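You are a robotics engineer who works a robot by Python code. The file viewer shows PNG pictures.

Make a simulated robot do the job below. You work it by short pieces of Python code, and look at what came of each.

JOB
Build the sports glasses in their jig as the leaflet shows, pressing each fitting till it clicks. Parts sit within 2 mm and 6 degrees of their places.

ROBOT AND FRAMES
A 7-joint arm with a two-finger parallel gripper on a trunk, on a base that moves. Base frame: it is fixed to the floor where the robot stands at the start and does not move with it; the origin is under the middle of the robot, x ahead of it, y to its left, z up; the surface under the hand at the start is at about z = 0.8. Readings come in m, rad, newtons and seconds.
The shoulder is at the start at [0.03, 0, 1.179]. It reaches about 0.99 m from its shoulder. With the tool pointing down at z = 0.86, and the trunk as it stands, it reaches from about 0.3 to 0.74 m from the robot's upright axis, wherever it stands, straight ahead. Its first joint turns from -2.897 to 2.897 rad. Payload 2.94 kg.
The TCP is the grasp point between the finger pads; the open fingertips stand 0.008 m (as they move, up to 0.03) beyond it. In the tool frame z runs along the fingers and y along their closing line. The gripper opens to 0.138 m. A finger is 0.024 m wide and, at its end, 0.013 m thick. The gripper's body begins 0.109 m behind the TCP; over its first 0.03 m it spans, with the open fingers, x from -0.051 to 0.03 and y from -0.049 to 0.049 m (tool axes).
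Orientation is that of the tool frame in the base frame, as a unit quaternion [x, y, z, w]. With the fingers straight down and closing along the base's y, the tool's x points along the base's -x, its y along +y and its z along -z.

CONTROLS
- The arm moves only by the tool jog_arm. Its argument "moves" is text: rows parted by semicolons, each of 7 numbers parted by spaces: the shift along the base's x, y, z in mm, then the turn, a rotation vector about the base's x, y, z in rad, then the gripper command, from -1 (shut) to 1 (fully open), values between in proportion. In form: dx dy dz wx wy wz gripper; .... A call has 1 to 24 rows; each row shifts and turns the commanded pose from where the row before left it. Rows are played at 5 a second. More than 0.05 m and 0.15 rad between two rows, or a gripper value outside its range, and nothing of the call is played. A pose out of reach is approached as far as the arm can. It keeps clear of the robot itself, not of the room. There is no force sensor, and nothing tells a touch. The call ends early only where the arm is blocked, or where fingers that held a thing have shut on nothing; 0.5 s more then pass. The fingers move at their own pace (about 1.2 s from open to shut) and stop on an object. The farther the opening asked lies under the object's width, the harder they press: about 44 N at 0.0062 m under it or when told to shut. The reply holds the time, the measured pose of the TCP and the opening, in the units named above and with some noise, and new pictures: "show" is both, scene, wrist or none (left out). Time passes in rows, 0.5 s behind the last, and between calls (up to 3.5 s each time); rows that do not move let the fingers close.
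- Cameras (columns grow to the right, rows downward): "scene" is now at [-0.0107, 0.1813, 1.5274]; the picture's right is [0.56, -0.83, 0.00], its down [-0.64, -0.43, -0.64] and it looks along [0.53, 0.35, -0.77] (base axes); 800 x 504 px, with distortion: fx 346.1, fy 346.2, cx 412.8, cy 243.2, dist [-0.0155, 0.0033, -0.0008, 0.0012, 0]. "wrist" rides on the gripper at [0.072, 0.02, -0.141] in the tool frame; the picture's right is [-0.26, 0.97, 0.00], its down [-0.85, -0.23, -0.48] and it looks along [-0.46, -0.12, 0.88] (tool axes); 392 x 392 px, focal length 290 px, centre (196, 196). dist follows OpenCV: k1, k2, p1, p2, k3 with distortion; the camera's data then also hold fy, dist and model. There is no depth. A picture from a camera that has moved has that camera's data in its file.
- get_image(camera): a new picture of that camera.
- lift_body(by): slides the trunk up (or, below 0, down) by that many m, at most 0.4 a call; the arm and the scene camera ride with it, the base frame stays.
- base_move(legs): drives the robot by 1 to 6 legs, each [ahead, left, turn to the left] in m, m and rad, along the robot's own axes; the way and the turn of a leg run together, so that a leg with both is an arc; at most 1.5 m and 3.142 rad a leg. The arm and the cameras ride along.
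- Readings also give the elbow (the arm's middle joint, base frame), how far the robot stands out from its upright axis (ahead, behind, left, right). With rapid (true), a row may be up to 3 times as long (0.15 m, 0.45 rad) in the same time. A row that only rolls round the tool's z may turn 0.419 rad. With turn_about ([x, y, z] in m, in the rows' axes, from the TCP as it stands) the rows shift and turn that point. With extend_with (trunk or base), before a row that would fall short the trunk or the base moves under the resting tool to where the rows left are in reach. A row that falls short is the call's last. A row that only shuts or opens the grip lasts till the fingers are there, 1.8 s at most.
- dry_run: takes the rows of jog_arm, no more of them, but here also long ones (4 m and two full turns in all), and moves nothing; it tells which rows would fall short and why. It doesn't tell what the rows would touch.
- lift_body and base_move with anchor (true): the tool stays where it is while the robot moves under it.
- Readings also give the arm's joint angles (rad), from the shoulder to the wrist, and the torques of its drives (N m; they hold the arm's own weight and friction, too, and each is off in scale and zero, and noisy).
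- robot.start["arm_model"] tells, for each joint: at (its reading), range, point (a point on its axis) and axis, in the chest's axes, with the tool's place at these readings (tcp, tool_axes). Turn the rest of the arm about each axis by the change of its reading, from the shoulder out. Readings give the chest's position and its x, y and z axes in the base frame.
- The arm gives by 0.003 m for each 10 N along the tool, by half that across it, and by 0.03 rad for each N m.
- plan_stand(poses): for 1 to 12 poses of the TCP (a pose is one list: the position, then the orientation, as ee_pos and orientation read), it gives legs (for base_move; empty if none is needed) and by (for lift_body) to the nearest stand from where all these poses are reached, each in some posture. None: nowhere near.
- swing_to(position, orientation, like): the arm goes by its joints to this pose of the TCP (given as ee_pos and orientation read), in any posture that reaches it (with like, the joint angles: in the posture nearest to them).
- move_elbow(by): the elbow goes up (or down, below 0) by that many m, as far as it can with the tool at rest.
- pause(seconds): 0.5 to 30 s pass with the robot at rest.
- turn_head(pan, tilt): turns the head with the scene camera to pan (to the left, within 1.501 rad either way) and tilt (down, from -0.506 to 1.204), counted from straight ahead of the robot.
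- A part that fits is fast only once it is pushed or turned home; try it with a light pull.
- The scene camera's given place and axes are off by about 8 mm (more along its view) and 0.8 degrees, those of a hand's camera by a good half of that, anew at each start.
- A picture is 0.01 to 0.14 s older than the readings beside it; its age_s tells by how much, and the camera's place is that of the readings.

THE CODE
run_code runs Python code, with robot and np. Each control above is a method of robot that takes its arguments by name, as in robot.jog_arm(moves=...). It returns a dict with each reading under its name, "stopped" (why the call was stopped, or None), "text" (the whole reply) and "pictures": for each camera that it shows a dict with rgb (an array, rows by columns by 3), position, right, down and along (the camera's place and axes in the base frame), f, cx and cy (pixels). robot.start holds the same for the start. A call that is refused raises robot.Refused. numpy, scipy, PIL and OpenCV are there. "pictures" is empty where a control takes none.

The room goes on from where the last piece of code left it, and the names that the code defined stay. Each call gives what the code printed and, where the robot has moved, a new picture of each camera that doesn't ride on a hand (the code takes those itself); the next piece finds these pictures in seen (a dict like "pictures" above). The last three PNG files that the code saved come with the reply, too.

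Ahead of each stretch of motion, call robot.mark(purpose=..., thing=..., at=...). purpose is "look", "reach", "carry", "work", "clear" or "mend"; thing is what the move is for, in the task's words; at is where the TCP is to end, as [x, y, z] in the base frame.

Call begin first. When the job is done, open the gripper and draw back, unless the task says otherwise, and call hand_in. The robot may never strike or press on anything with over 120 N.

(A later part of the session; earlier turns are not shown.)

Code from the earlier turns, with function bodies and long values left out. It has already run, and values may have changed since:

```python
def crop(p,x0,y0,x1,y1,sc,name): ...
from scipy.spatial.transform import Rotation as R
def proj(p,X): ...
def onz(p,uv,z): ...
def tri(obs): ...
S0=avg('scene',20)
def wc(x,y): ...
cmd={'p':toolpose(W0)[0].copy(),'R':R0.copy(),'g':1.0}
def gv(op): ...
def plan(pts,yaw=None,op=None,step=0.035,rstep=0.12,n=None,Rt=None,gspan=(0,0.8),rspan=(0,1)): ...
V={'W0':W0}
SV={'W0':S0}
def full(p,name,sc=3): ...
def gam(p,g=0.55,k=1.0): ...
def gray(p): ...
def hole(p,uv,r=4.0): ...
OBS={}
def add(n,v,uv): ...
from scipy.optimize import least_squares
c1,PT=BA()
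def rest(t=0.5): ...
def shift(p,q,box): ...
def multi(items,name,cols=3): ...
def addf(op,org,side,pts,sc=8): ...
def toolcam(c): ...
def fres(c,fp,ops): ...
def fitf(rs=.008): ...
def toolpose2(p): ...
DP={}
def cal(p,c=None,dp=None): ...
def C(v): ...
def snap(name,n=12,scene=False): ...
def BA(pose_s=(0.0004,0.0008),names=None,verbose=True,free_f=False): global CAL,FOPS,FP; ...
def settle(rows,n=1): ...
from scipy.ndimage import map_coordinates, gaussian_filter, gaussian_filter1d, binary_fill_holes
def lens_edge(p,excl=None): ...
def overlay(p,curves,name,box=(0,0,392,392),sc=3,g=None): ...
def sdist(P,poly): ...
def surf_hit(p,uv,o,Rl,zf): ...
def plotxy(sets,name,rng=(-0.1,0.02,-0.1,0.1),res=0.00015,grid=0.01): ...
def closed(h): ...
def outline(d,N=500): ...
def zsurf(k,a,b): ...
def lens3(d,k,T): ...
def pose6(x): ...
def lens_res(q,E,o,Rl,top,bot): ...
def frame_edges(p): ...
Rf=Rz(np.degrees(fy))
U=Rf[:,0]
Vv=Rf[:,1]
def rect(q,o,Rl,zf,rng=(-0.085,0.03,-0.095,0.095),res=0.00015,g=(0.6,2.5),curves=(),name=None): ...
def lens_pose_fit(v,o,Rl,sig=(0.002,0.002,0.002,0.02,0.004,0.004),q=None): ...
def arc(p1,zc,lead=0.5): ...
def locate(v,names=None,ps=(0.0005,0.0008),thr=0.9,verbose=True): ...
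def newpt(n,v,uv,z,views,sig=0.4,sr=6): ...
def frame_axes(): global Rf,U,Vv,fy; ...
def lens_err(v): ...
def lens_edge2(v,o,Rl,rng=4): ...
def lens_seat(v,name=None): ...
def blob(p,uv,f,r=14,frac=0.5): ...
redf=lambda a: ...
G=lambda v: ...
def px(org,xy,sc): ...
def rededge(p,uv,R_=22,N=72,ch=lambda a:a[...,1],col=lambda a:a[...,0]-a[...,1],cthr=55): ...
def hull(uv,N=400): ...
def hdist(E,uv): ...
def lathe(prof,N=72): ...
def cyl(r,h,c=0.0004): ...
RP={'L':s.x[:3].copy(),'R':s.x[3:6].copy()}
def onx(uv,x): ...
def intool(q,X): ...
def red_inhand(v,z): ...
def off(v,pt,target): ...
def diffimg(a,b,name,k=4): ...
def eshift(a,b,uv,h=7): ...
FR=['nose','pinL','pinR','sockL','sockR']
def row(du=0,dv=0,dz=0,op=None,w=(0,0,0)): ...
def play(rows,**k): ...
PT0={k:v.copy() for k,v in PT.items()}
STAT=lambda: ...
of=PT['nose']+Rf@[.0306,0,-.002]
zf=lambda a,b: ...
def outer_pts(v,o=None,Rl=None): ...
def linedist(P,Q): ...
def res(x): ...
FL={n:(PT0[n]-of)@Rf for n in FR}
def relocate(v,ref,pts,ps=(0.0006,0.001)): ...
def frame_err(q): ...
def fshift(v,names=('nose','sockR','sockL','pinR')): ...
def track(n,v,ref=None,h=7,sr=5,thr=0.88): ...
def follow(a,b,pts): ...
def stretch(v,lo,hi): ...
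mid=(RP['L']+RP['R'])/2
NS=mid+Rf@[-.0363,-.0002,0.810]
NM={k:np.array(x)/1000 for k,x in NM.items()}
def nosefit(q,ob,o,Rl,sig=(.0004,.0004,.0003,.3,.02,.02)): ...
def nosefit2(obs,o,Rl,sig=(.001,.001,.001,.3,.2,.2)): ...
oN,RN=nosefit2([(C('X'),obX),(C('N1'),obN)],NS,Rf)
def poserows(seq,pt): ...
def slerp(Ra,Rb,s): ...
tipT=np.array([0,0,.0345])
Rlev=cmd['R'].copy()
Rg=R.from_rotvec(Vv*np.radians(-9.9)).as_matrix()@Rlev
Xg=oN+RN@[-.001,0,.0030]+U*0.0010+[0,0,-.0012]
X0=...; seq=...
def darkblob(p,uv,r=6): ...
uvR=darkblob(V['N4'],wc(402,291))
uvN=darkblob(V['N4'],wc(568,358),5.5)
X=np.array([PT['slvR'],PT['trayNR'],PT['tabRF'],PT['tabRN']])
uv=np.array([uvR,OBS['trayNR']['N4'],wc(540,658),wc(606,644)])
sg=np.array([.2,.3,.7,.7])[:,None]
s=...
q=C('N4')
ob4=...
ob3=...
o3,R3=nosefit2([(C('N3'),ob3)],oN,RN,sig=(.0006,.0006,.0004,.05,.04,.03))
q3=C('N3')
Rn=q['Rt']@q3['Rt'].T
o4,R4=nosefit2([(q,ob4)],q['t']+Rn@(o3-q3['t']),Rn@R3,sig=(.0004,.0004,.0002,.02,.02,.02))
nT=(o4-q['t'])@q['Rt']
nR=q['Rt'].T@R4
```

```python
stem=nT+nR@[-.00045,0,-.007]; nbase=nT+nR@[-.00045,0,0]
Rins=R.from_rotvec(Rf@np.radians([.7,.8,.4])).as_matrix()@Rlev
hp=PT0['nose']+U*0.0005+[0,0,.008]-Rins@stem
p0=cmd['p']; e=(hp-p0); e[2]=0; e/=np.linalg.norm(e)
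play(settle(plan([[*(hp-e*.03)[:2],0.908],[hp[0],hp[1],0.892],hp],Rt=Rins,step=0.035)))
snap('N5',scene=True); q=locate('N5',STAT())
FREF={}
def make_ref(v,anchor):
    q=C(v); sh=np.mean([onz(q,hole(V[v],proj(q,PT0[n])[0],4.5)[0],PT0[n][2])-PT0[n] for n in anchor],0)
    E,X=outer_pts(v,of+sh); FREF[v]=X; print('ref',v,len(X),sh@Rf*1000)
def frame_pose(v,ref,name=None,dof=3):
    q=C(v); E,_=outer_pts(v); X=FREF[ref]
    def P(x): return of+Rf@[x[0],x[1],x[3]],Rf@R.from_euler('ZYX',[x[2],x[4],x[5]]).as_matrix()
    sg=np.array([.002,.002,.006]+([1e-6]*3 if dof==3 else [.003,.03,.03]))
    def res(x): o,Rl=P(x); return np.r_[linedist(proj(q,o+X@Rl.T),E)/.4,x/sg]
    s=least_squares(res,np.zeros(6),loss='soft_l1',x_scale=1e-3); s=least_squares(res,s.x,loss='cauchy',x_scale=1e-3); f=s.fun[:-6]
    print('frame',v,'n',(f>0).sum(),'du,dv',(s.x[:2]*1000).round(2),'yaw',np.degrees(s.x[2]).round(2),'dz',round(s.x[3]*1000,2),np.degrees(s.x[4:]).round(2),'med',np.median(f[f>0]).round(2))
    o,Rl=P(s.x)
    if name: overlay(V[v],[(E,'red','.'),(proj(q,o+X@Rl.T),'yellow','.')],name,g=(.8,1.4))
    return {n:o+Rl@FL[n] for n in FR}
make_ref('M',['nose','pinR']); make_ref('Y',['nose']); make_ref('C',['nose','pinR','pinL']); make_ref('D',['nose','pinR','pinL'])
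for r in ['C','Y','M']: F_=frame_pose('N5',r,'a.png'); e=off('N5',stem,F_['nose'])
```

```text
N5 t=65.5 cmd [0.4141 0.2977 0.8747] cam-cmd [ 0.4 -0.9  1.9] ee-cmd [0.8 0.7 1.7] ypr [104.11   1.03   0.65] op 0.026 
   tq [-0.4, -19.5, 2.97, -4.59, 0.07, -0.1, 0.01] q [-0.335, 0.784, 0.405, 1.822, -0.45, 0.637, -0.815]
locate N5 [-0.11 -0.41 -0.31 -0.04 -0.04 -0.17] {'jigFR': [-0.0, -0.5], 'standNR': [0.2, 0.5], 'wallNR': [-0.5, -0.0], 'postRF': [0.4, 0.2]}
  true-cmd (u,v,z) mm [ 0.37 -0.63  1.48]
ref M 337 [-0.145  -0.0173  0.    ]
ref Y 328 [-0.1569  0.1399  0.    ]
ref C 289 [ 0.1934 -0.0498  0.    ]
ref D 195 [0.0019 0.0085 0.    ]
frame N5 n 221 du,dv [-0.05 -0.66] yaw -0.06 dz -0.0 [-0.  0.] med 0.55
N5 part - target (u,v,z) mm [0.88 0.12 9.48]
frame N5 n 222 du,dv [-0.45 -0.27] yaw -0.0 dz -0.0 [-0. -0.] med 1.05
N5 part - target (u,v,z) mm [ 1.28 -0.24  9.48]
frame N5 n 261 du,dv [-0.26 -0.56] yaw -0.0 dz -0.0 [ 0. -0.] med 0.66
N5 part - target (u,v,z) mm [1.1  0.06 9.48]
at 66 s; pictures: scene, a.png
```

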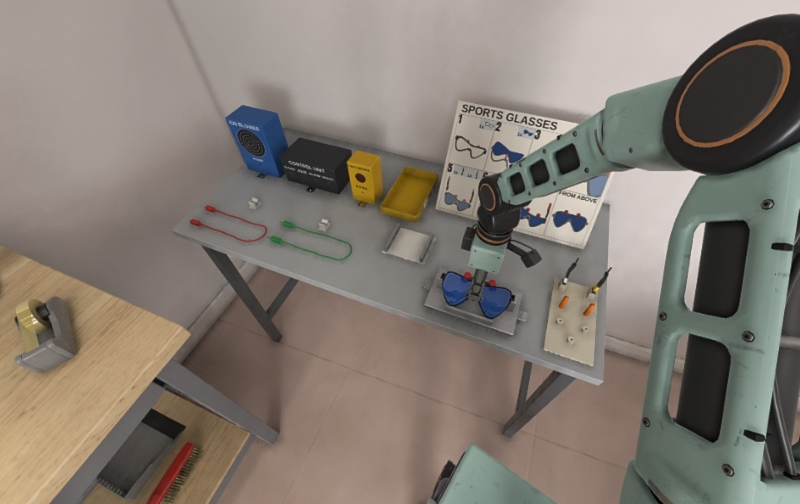

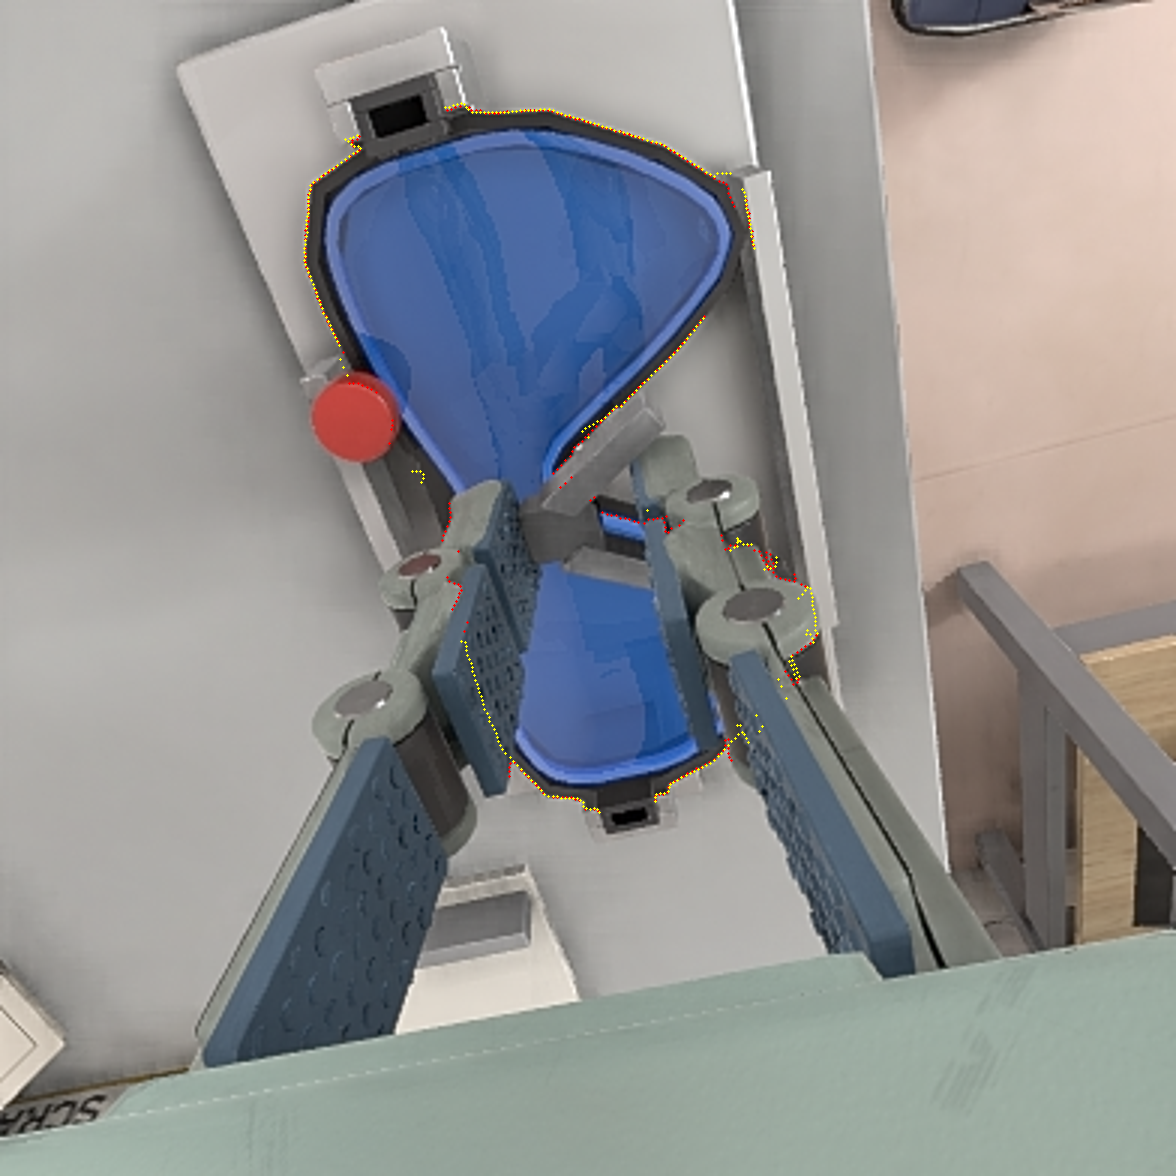

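```python
def fpose(v,refs=('C','M')):
    Fs=[frame_pose(v,r) for r in refs]; return {n:np.mean([f[n] for f in Fs],0) for n in FR}
play([row(-.75,0,-3),row(0,0,-3),row(0,0,-1.5)])
snap('N6'); locate('N6',STAT(),verbose=False); F_=fpose('N6'); e=off('N6',stem,F_['nose'])
for n in ['sockR','sockL']:
    q=C('N6'); uv=hole(V['N6'],proj(q,F_[n])[0],13 if n=='sockR' else 8)[0]; print(n,(onz(q,uv,PT0[n][2])-PT0[n])@Rf*1000)
print(eshift('N4','N6',(190,186),5),eshift('N5','N6',(190,186),5))
```

```text
N6 t=66.6 cmd [0.4133 0.2975 0.8672] cam-cmd [-1.  -0.5  1.4] ee-cmd [-1.  -1.1  0.6] ypr [104.16   1.     0.53] op 0.026 
   tq [-0.36, -19.43, 2.96, -4.9, 0.08, 0.12, 0.02] q [-0.344, 0.796, 0.394, 1.826, -0.459, 0.618, -0.806]
  true-cmd (u,v,z) mm [-0.48 -0.04  0.64]
frame N6 n 213 du,dv [-0.08 -0.62] yaw -0.07 dz -0.0 [-0. -0.] med 0.93
frame N6 n 268 du,dv [-0.26 -0.4 ] yaw -0.02 dz -0.0 [-0. -0.] med 0.84
N6 part - target (u,v,z) mm [-0.59  0.49  1.14]
sockR [-0.3242 -0.4077  0.    ]
sockL [-0.4716 -1.3906  0.    ]
[-0.5199 -0.1839] [ 0.065  -0.0692]
at 67 s; pictures: scene
```

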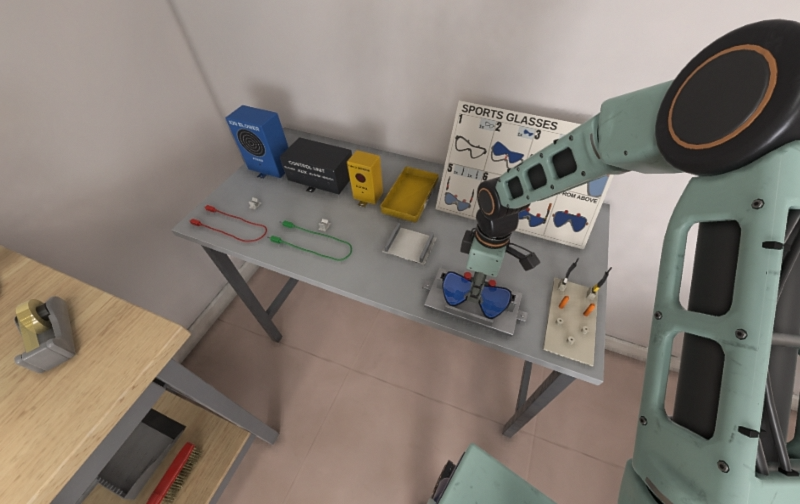

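```python
robot.mark(purpose='work',thing='nose piece',at=(cmd['p']+[0,0,-.008]).tolist())
play([row(.3,-.35,-0.5),row(0,0,-1.5),row(0,0,-2.5),row(0,0,-3),row(0,0,-2.5)])
snap('N7'); locate('N7',STAT(),verbose=False); F_=fpose('N7'); e=off('N7',nbase,F_['nose']); print(eshift('N6','N7',(190,186),5))
multi([(gam(V['N6'],.8,1.7),(160,120,240,210),9),(gam(V['N7'],.8,1.7),(160,120,240,210),9)],'b.png',2)
```

```text
N7 t=68.0 cmd [0.4137 0.2973 0.8572] cam-cmd [ 1.  -0.1  2.3] ee-cmd [ 0.7 -0.4  2.2] ypr [104.11   1.02   0.47] op 0.026 
   tq [-0.36, -16.89, 2.61, -3.42, 0.09, 0.06, -0.06] q [-0.353, 0.819, 0.384, 1.817, -0.468, 0.606, -0.801]
  true-cmd (u,v,z) mm [0.27 0.01 1.17]
frame N7 n 207 du,dv [-0.01 -0.61] yaw -0.1 dz -0.0 [-0. -0.] med 0.75
frame N7 n 264 du,dv [-0.17 -0.41] yaw -0.02 dz -0.0 [-0. -0.] med 0.62
N7 part - target (u,v,z) mm [ 0.27  0.2  -1.33]
[-0.1141  0.2449]
at 68 s; pictures: scene, b.png
```

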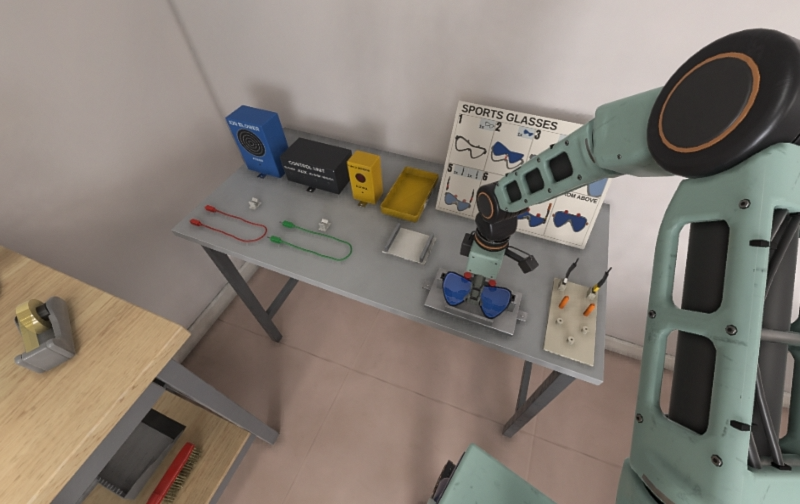

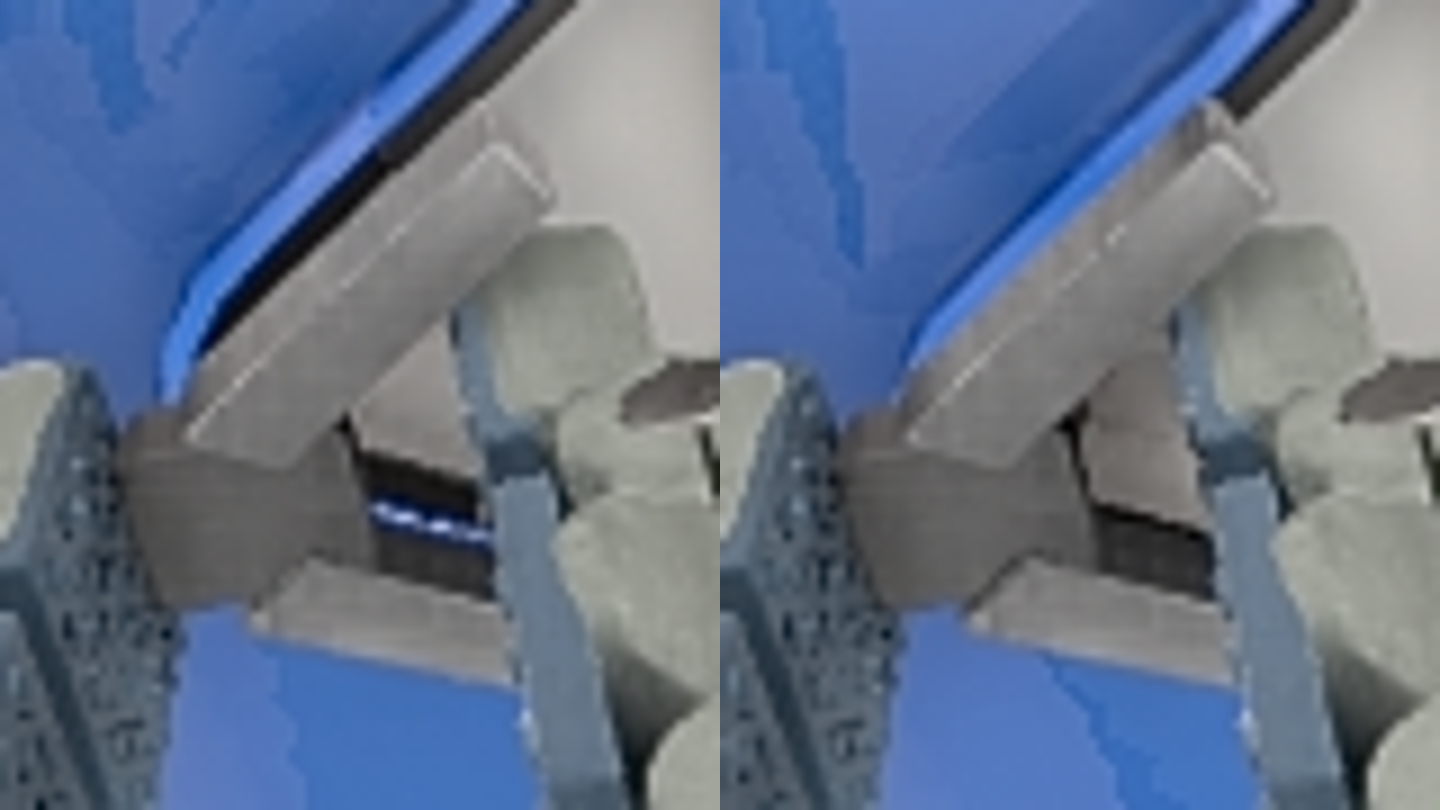

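```python
play([row(0,0,-2.4),row(0,0,-2.3),row(0,0,-2.3)])
snap('N8'); locate('N8',STAT(),verbose=False); e=off('N8',nbase,F_['nose'])
play([row(0,0,4),row(0,0,4),row(0,0,3.3)])
snap('N9'); locate('N9',STAT(),verbose=False); e=off('N9',nbase,F_['nose'])
follow('N8','N9',[('sockL',F_['sockL'],7),('sockR',F_['sockR'],9),('redR',F_['pinR']+[0,0,.005],16),('jigFR',PT['jigFR'],7),('stand',PT['standNR'],7),('wallNR',PT['wallNR'],6)])
diffimg('N8','N9','a.png',3)
```

```text
N8 t=68.8 cmd [0.4137 0.2973 0.8502] cam-cmd [ 1.  -0.1  9.2] ee-cmd [ 0.7 -0.4  9. ] ypr [104.1    0.97   0.49] op 0.026 
   tq [-1.49, -9.67, 0.89, -1.84, -0.13, -0.85, 0.06] q [-0.354, 0.824, 0.384, 1.812, -0.469, 0.607, -0.801]
  true-cmd (u,v,z) mm [0.19 0.07 8.09]
N8 part - target (u,v,z) mm [ 0.23  0.27 -1.41]
N9 t=69.9 cmd [0.4137 0.2973 0.8615] cam-cmd [ 0.8 -0.6 -0.4] ee-cmd [-0.7  0.6 -1.6] ypr [104.15   1.02   0.73] op 0.026 
   tq [-0.17, -19.39, 2.58, -3.41, 0.21, 0.97, 0.02] q [-0.346, 0.812, 0.389, 1.822, -0.466, 0.604, -0.805]
  true-cmd (u,v,z) mm [ 0.42  0.01 -1.02]
N9 part - target (u,v,z) mm [0.47 0.36 0.78]
   sockL seen shift [0.54 0.49] if it stayed [ 0.04 -2.75]
   sockR seen shift [ 0.39 -0.84] if it stayed [ 1.43 -0.18]
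   redR seen shift [ 0.19 -0.11] if it stayed [ 1.17 -1.41]
   jigFR seen shift [ 1.98 -0.1 ] if it stayed [ 1.67 -0.42]
   stand seen shift [ 0.18 -2.89] if it stayed [ 0.2  -2.45]
   wallNR seen shift [-0.34 -0.72] if it stayed [-0.3  -0.48]
at 70 s; pictures: scene, a.png
```

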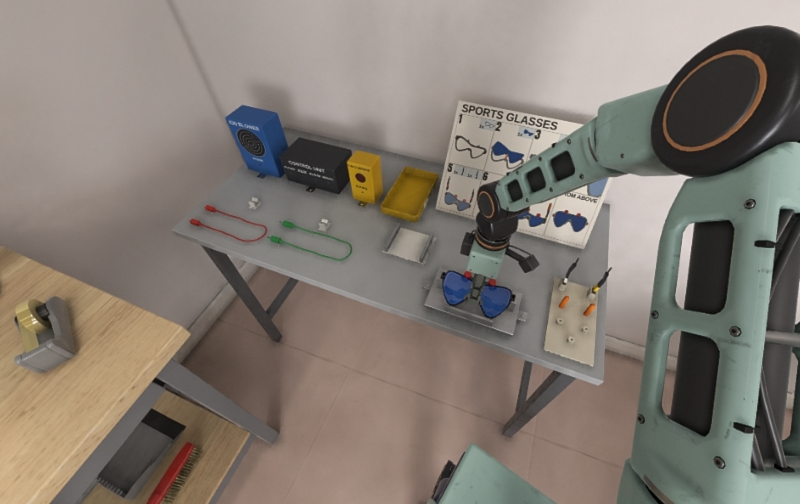

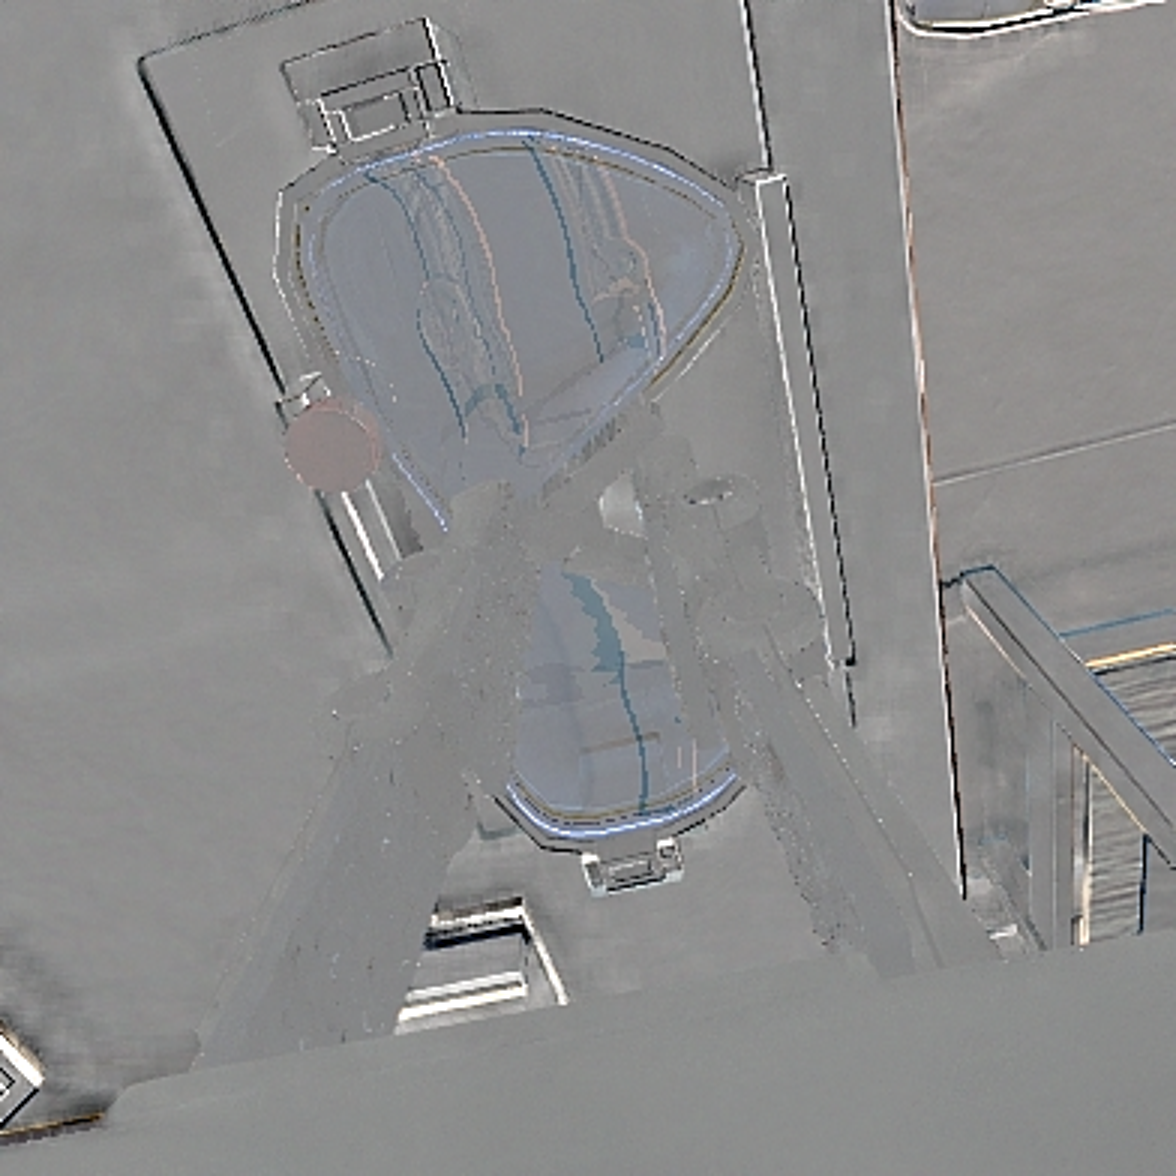

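```python
play([row(.5,.3,.5)])
snap('N10'); locate('N10',STAT(),verbose=False); e=off('N10',nbase,F_['nose'])
follow('N8','N10',[('sockL',F_['sockL'],7),('sockR',F_['sockR'],9),('redR',F_['pinR']+[0,0,.005],16),('jigFR',PT['jigFR'],7),('stand',PT['standNR'],7),('wallNR',PT['wallNR'],6)])
multi([(gam(V[v],.7,1.6),(88,0,168,62),8) for v in ['N7','N8','N9','N10']],'a.png',2)
```

```text
N10 t=70.2 cmd [0.4141 0.2977 0.862 ] cam-cmd [ 0.4 -0.9 -0.5] ee-cmd [-1.1  0.2 -1.8] ypr [104.14   1.07   0.79] op 0.026 
   tq [-1.44, -19.53, 2.7, -3.37, 0.17, 0.9, 0.11] q [-0.344, 0.812, 0.391, 1.822, -0.464, 0.604, -0.806]
  true-cmd (u,v,z) mm [-0.11 -0.3  -1.18]
N10 part - target (u,v,z) mm [0.42 0.39 1.12]
   sockL seen shift [0.57 0.5 ] if it stayed [-0.02 -3.18]
   sockR seen shift [ 0.28 -0.87] if it stayed [ 1.42 -0.15]
   redR seen shift [ 0.2  -0.13] if it stayed [ 1.19 -1.55]
   jigFR seen shift [1.83 0.09] if it stayed [ 1.64 -0.44]
   stand seen shift [ 0.16 -3.45] if it stayed [ 0.17 -2.83]
   wallNR seen shift [-0.78 -0.88] if it stayed [-0.54 -0.57]
at 70 s; pictures: scene, a.png
```

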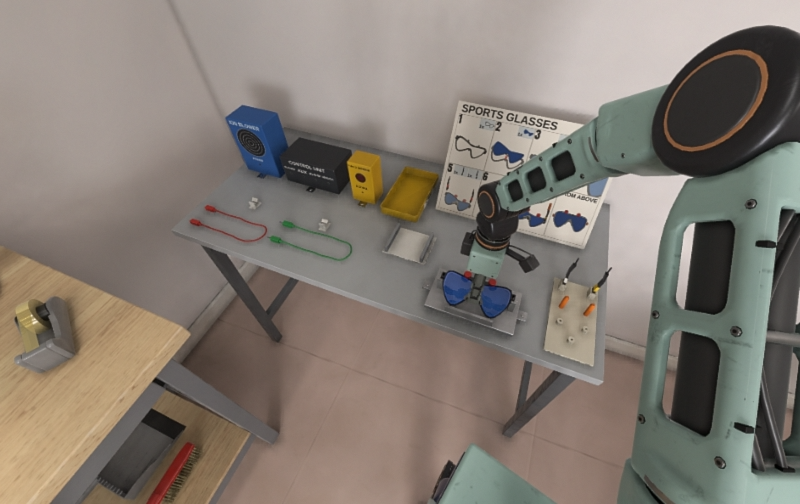

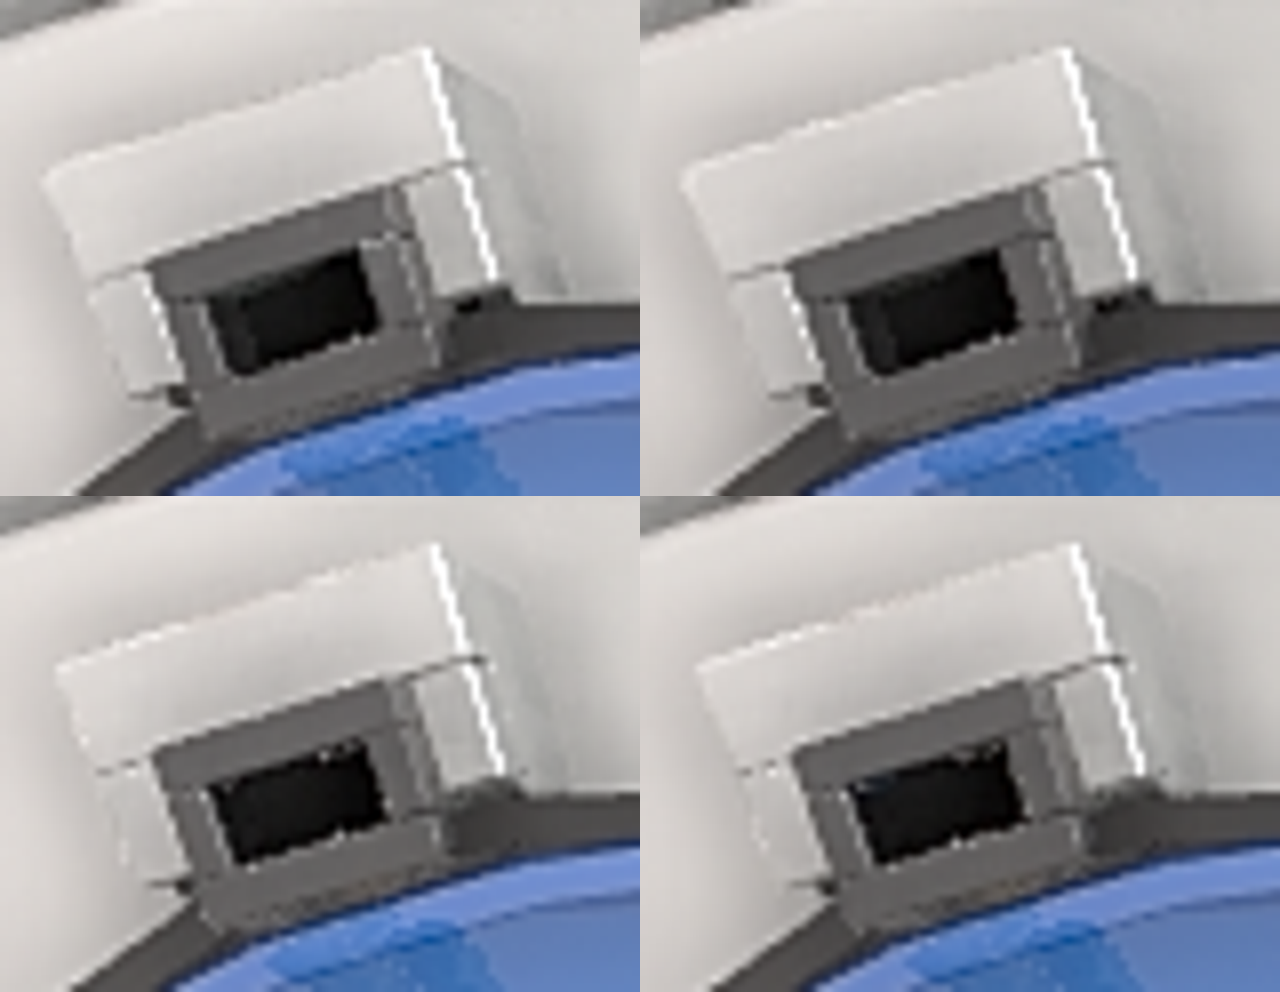

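```python
G=lambda v:gam(V[v],0.6,1.35)
multi([(G('P'),(5,155,110,275),6),(G('A'),(90,200,140,285),8.4),(G('W0'),(185,195,260,280),8.4),(G('U'),(40,235,125,365),5.5)],'a.png',2)
multi([(G('U'),(0,165,90,275),6),(G('X'),(0,170,120,320),4.4),(G('N4'),(0,170,80,270),6),(G('Q'),(0,185,90,315),5)],'b.png',2)
multi([(gam(SV['Y'],.7,1.3),(552,250,618,305),11),(gam(S0,.9,1.1),(438,160,555,235),11)],'c.png',1)
```

```text
at 70 s; pictures: a.png, b.png, c.png
```

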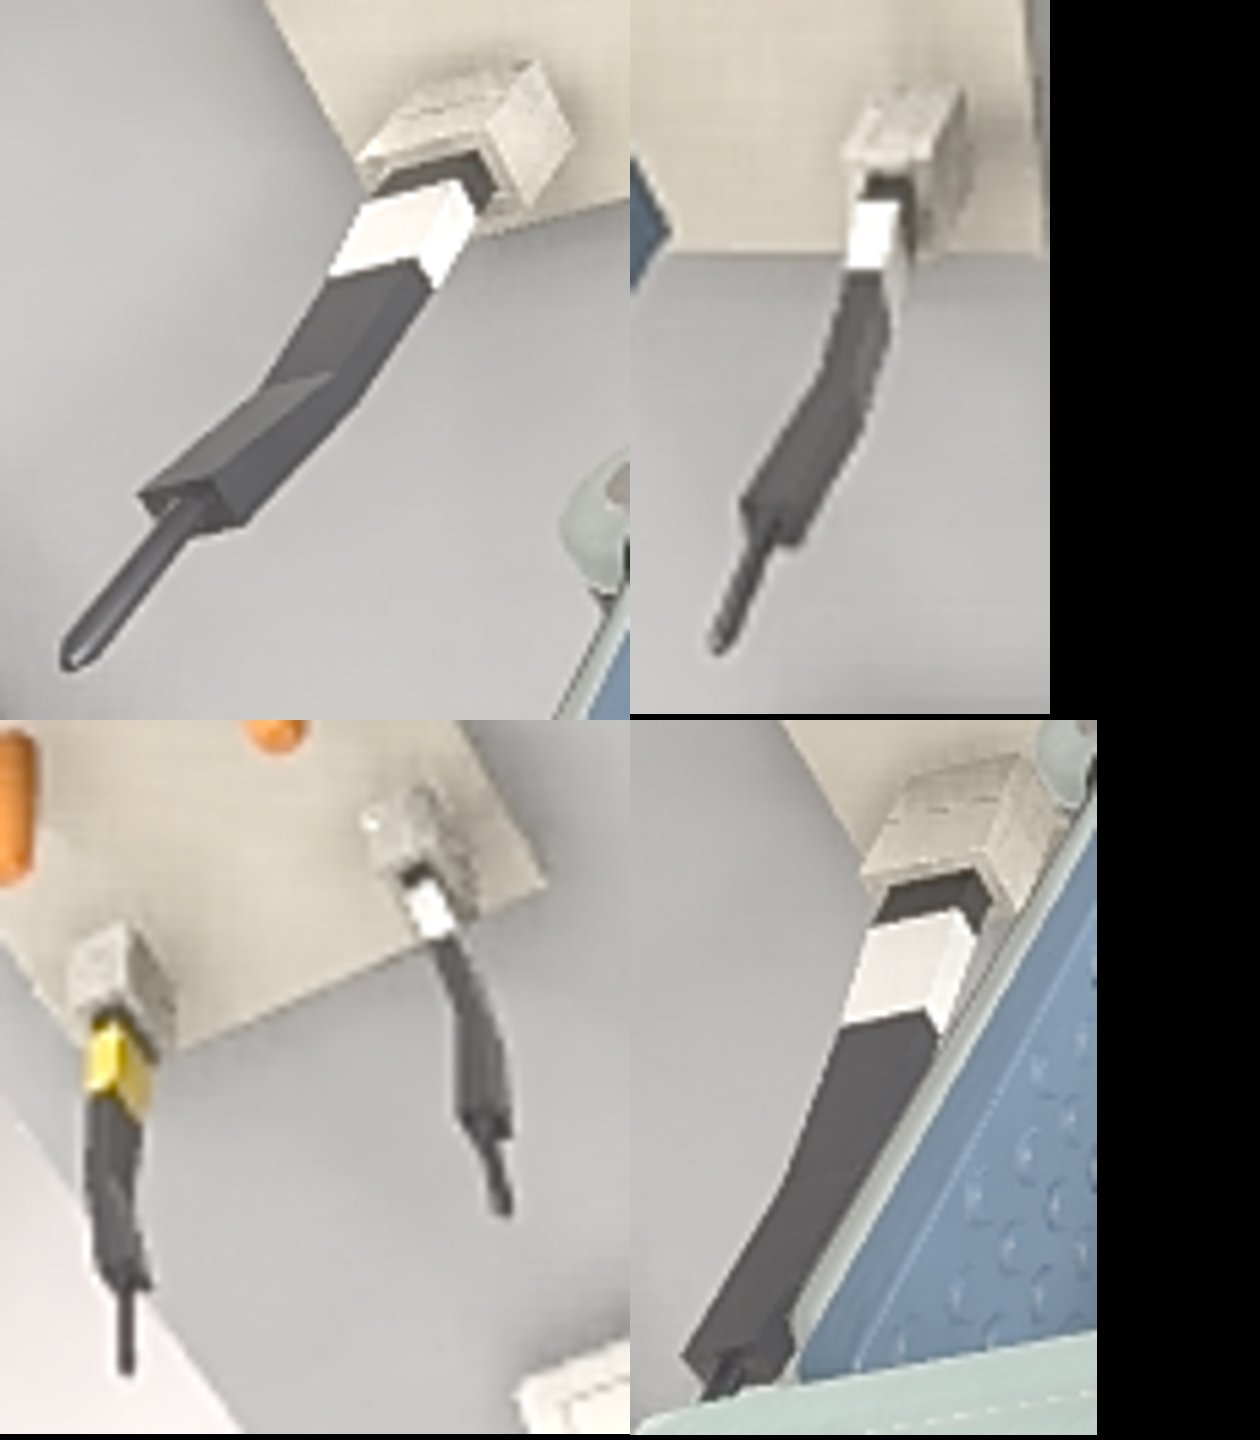

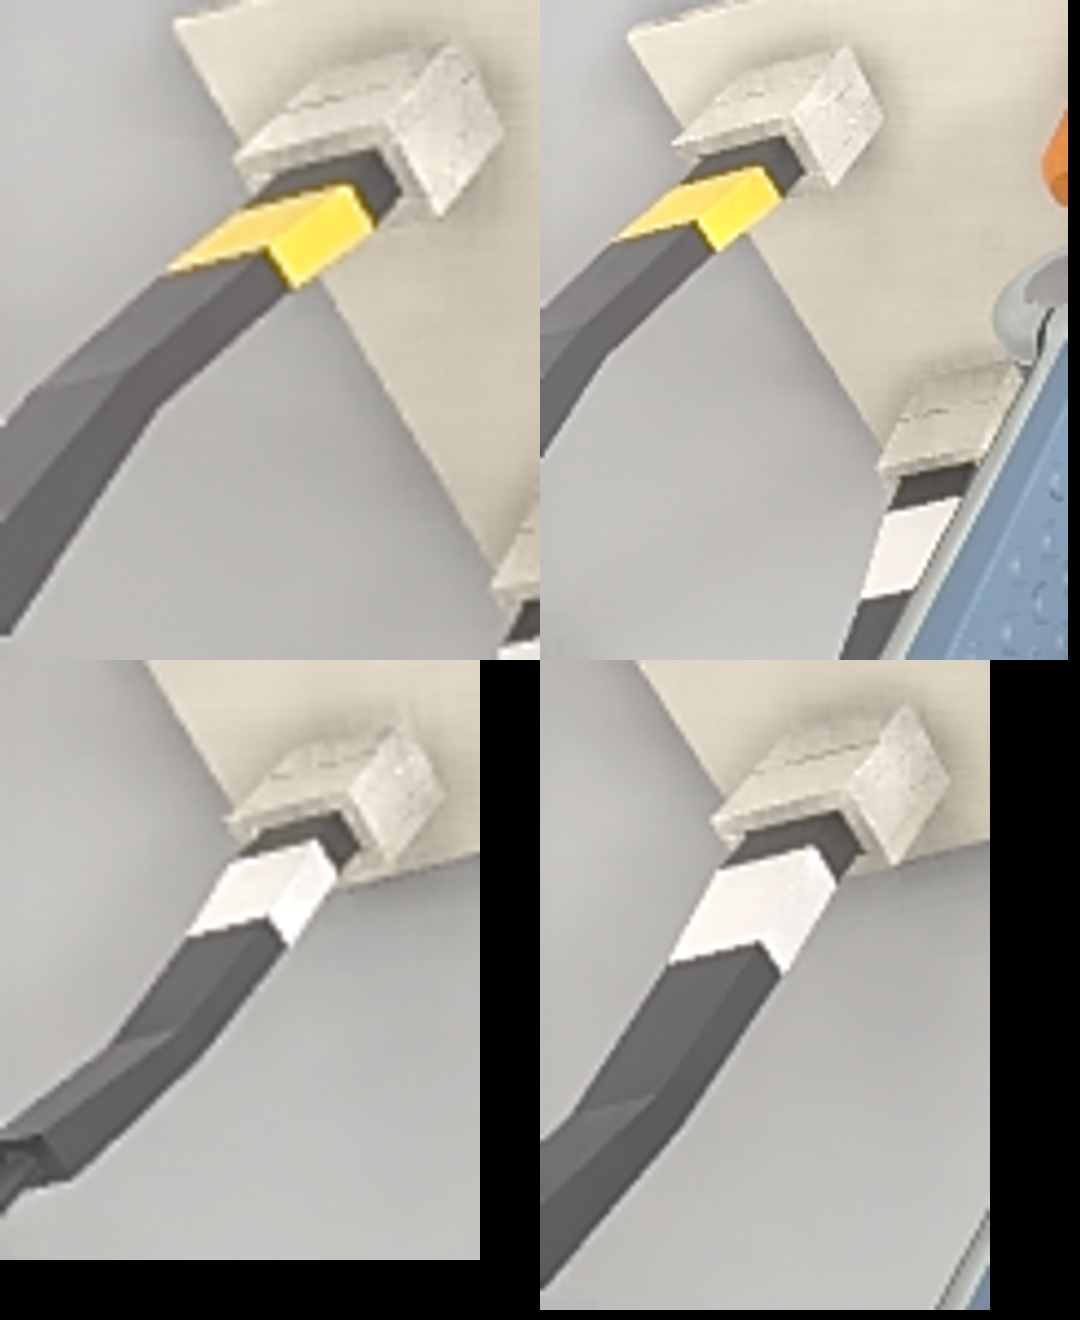

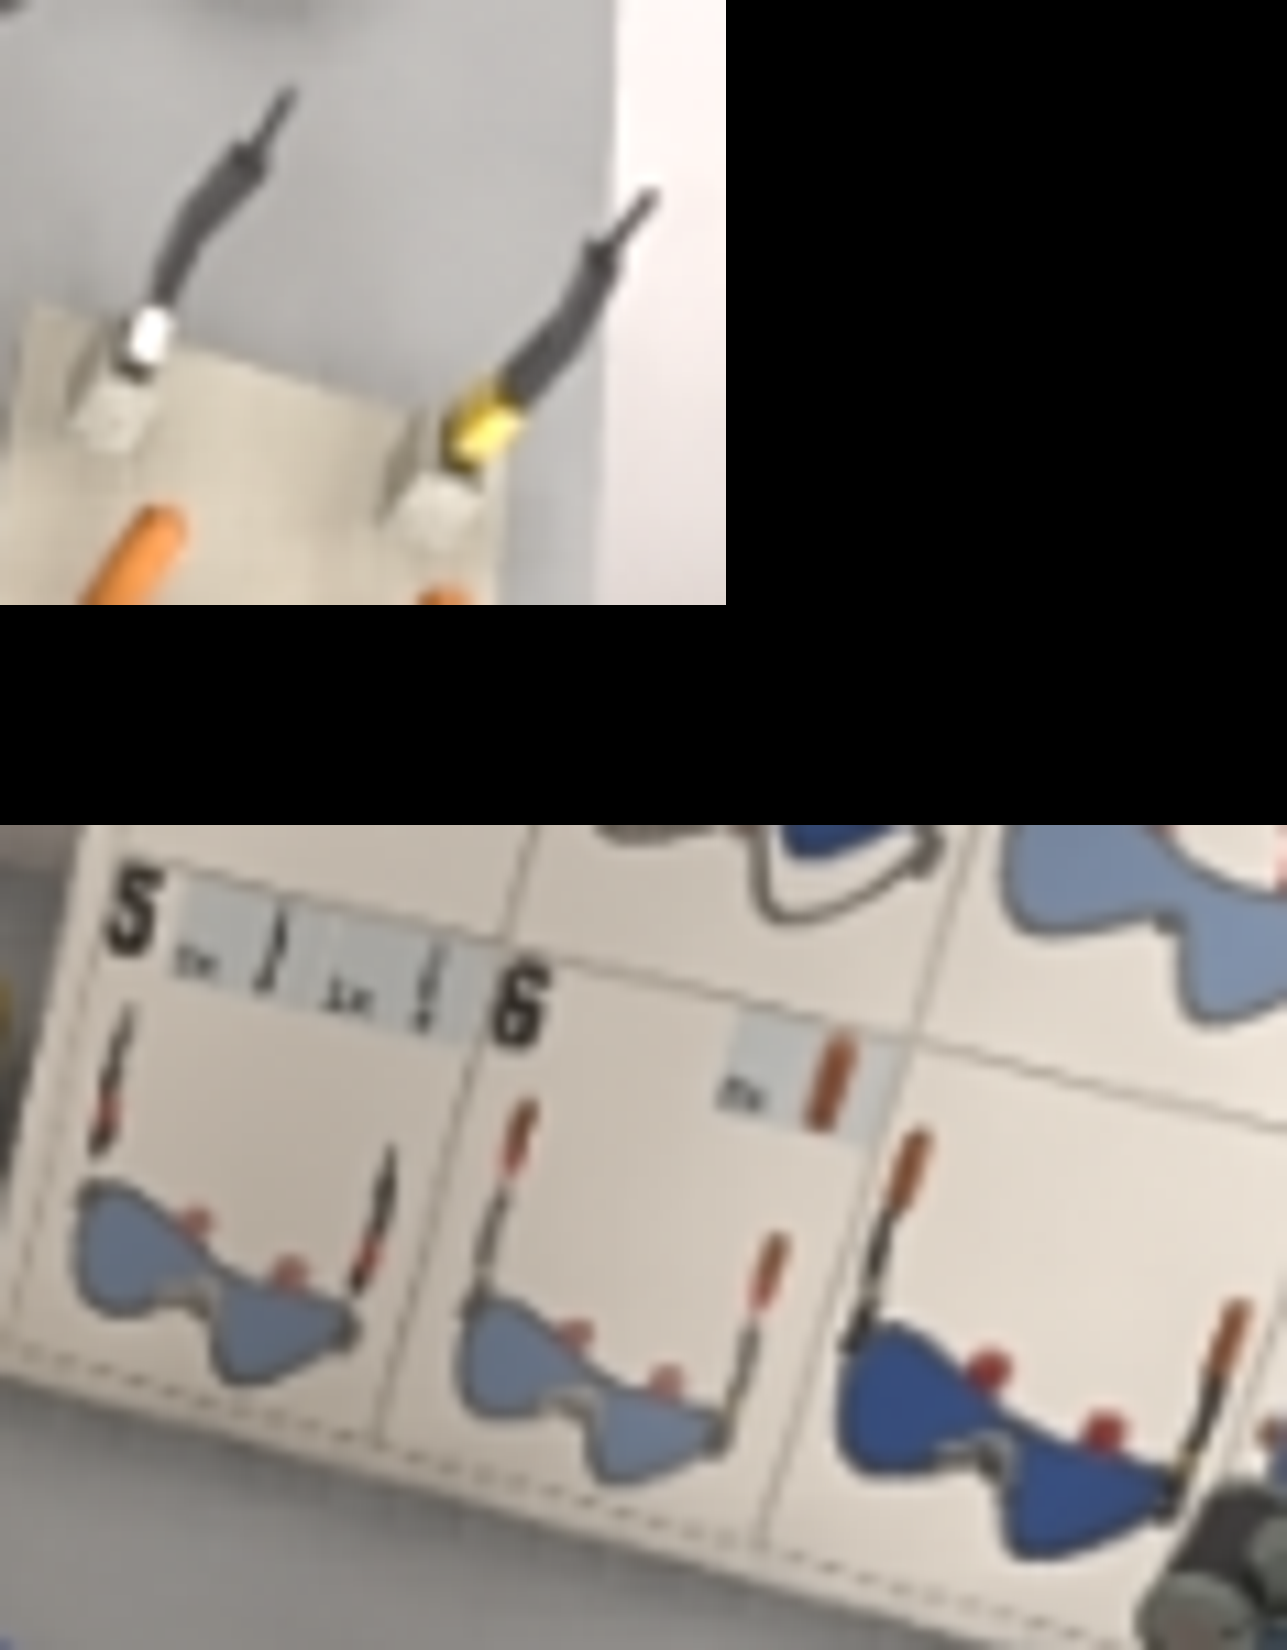

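```python
TP={'P':((5,155),6,(0,0),dict(bt_fr=(328,279),bt_nr=(415,259),bt_nl=(433,290),bb_fr=(362,204),bb_nr=(456,179),bb_nl=(476,213),ba_nr=(474,149),ba_nl=(499,186),to_fr=(136,495),to_nr=(215,477),to_nl=(246,526),pin=(75,657),kn_fr=(262,387),kn_nr=(336,371),kn_nl=(360,402),h_fr=(355,160),h_nr=(488,130),h_nl=(528,205))),
'A':((90,200),8.4,(630,0),dict(bt_nr=(846,268),bt_nl=(882,268),bb_nr=(858,200),bb_nl=(896,200),ba_nr=(868,174),ba_nl=(912,176),to_nr=(742,497),pin=(722,643),h_nr=(843,158),h_nl=(925,160),kn_nr=(823,372))),
'U':((40,235),5.5,(630,720),dict(bt_fr=(841,1028),bt_nr=(925,1008),bt_nl=(941,1038),bb_fr=(869,928),bb_nr=(960,906),bb_nl=(979,935),ba_fr=(889,888),ba_nr=(974,869),ba_nl=(994,900),to_fr=(682,1357),h_fr=(862,873),h_nr=(987,845),kn_fr=(787,1185))),
'N4':((0,170),6,(0,660),dict(bt_fr=(187,937),bt_nr=(268,917),bt_nl=(288,947),bb_fr=(233,864),bb_nr=(318,840),bb_nl=(338,873),ba_nr=(338,811),ba_nl=(361,846),to_nr=(38,1135),to_nl=(72,1180),h_fr=(226,822),h_nl=(392,865),kn_nr=(172,1030),kn_nl=(200,1058))),
'Q':((0,185),5,(540,660),dict(bt_fr=(668,967),bt_nr=(759,941),bt_nl=(782,975),bb_fr=(720,872),bb_nr=(814,846),bb_nl=(838,884),ba_nr=(839,811),ba_nl=(866,850),ba_fr=(750,834),h_fr=(712,822),h_nr=(852,787),h_nl=(897,868),kn_fr=(575,1113),kn_nr=(656,1093),kn_nl=(685,1128)))}
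TO={}
for v,(org,sc,o_,d) in TP.items():
    for n,xy in d.items(): TO.setdefault(n,[]).append((C(v),px(org,np.array(xy)-o_,sc)))
T3={}
for n,ob in sorted(TO.items()):
    if len(ob)>1:
        X,e=tri(ob); T3[n]=X; print(n,((X-mid)@Rf*1000).round(1),np.abs(e).max())
YP={'U':((0,165),6,(0,0),dict(bt_fr=(163,273),bt_nr=(266,247),bt_nl=(296,291),bb_nr=(348,183),bb_nl=(379,228),ba_nr=(378,148),ba_nl=(405,192),h_fr=(232,160),h_nl=(440,218),kn_nl=(158,405),kn_nr=(132,370))),
'X':((0,170),4.4,(540,0),dict(bt_fr=(613,242),bt_nr=(696,221),bt_nl=(719,254),bb_nr=(761,165),bb_nl=(785,201),ba_nr=(783,135),ba_nl=(807,172),h_fr=(671,143),h_nl=(835,190),kn_nl=(607,356))),
'P':((0,70),6,(0,0),dict(bt_nr=(141,204),bt_nl=(166,259),bb_nr=(228,183),bb_nl=(256,238),ba_nr=(260,171),ba_nl=(288,228),h_fr=(118,182),h_nl=(322,250)))}
TO={}
for v,(org,sc,o_,d) in YP.items():
    for n,xy in d.items(): TO.setdefault(n,[]).append((C(v),px(org,np.array(xy)-o_,sc)))
Y3={}
for n,ob in sorted(TO.items()):
    if len(ob)>2:
        X,e=tri(ob); Y3[n]=X; print('Y',n,((X-mid)@Rf*1000).round(1),np.abs(e).max())
print('Y pin',(onz(C('W0'),px((185,195),(127,1368-720),8.4),T3['pin'][2])-mid)@Rf*1000)
q=C('N7'); print('socket',[((onz(q,px((88,0),xy,8),.8503)-F_['sockR'])@Rf*1000).round(1) for xy in [(204,301),(356,250),(380,330),(232,378),(148,268),(400,183),(443,365),(208,442)]])
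```

```text
ba_fr [106.8  30.2 822.1] 0.1
ba_nl [ 93.4  36.7 821.4] 0.6
ba_nr [ 93.4  30.1 822. ] 0.3
bb_fr [107.5  30.9 829.4] 0.6
bb_nl [ 93.1  36.3 829.7] 0.7
bb_nr [ 93.3  30.5 829.7] 0.8
bt_fr [105.8  32.8 847.2] 0.6
bt_nl [ 93.8  38.  846.7] 0.7
bt_nr [ 93.8  32.9 846.7] 0.9
h_fr [110.2  27.1 821.7] 0.8
h_nl [ 89.4  39.7 823.2] 0.5
h_nr [ 89.9  27.  822.4] 0.7
kn_fr [103.4  33.6 871.6] 0.3
kn_nl [ 93.1  38.3 872.1] 0.2
kn_nr [ 95.7  34.9 869.5] 0.7
pin [ 99.8  34.2 916.8] 0.2
to_fr [104.3  31.  895.1] 0.0
to_nl [ 93.8  36.4 897.1] 0.0
to_nr [ 95.5  31.  895. ] 0.6
Y ba_nl [ 93.9 -30.  820.1] 0.4
Y ba_nr [ 93.3 -37.  821.5] 0.2
Y bb_nl [ 92.5 -30.6 830.2] 0.2
Y bb_nr [ 92.4 -37.2 830.8] 0.3
Y bt_nl [ 94.5 -32.2 845.4] 0.5
Y bt_nr [ 93.8 -38.3 846.4] 0.4
Y h_fr [110.  -40.4 821.9] 0.3
Y h_nl [ 90.2 -26.7 822.1] 0.3
Y pin [ 99.9805 -33.9905 916.7905]
socket [array([ 4.6, -1.8, -0. ]), array([-4.5, -2. , -0. ]), array([-4.4,  2.1, -0. ]), array([ 4.5,  2.1, -0. ]), array([ 6.9, -4.1, -0. ]), array([-8. , -4.3, -0. ]), array([-7.2,  4.6, -0. ]), array([ 7.1,  4.8, -0. ])]
at 70 s; pictures: none, as the robot has not moved
```

```python
def TT(u,v,z): return mid+Rf@np.array([u,v,z])/1000
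robot.mark(purpose='clear',thing='nose piece',at=(cmd['p']+[0,0,.02]).tolist())
play([row(0,0,-2.3),row(0,0,-2),row(op=0.034),row(0,0,8),row(0,0,16)])
snap('Z2'); locate('Z2',STAT(),verbose=False); frame_pose('Z2','M',dof=6); F_=fpose('Z2'); full(V['Z2'],'b.png')
if V['Z2']['opening']>0.032 and np.linalg.norm(F_['nose']-PT0['nose'])<0.0015:
    gp=TT(100.7,35.0,882.5)
    robot.mark(purpose='reach',thing='white temple',at=gp.tolist())
    p0=(cmd['p']-mid)@Rf*1000
    play(settle(plan([TT(p0[0]+4,p0[1]-6,905),TT(60,115,955),TT(97,48,962),TT(100.7,35,940),gp],yaw=103.6,op=0.028,step=0.038,gspan=(.2,.6))))
    snap('T_1',scene=True); q=locate('T_1',STAT(),thr=.85); print(intool(q,TT(100,35.4,850)))
    overlay(V['T_1'],[(proj(q,np.array(list(T3.values())+list(Y3.values()))),'red','.')],'a.png',g=(.8,1.3))
```

```text
Z2 t=71.9 cmd [0.4141 0.2977 0.8817] cam-cmd [-1.1 -0.8  1.6] ee-cmd [-2.4 -0.1  1.3] ypr [104.13   0.84   0.58] op 0.0339 
   tq [-0.56, -18.79, 3.29, -4.96, 0.06, 0.08, -0.05] q [-0.333, 0.766, 0.41, 1.831, -0.447, 0.642, -0.815]
  true-cmd (u,v,z) mm [-1.31  0.25  0.96]
frame Z2 n 241 du,dv [-0.3  -0.47] yaw -0.03 dz -0.51 [-0.01 -0.  ] med 0.34
frame Z2 n 204 du,dv [-0.26 -0.63] yaw -0.05 dz -0.0 [-0. -0.] med 0.65
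frame Z2 n 241 du,dv [-0.39 -0.47] yaw -0.02 dz -0.0 [-0. -0.] med 0.57
T_1 t=74.8 cmd [0.5699 0.1403 0.8825] cam-cmd [ 0.2 -0.8  0. ] ee-cmd [-2.1 -0.9  0.4] ypr [103.62   0.14   0.1 ] op 0.0279 
   tq [-1.07, -21.71, 3.15, -5.46, 0.01, -0.11, 0.11] q [0.016, 0.902, 0.4, 1.536, -0.44, 0.796, -1.251]
locate T_1 [0.03 0.84 0.77 0.03 0.05 0.23] {'trayFR': [-0.2, 0.3], 'slvR': [0.0, 0.1], 'slvN': [0.2, -0.1]}
  true-cmd (u,v,z) mm [-0.89  0.22  0.98]
[-0.1039 -0.2638 33.4816]
at 75 s; pictures: scene, b.png, a.png
```

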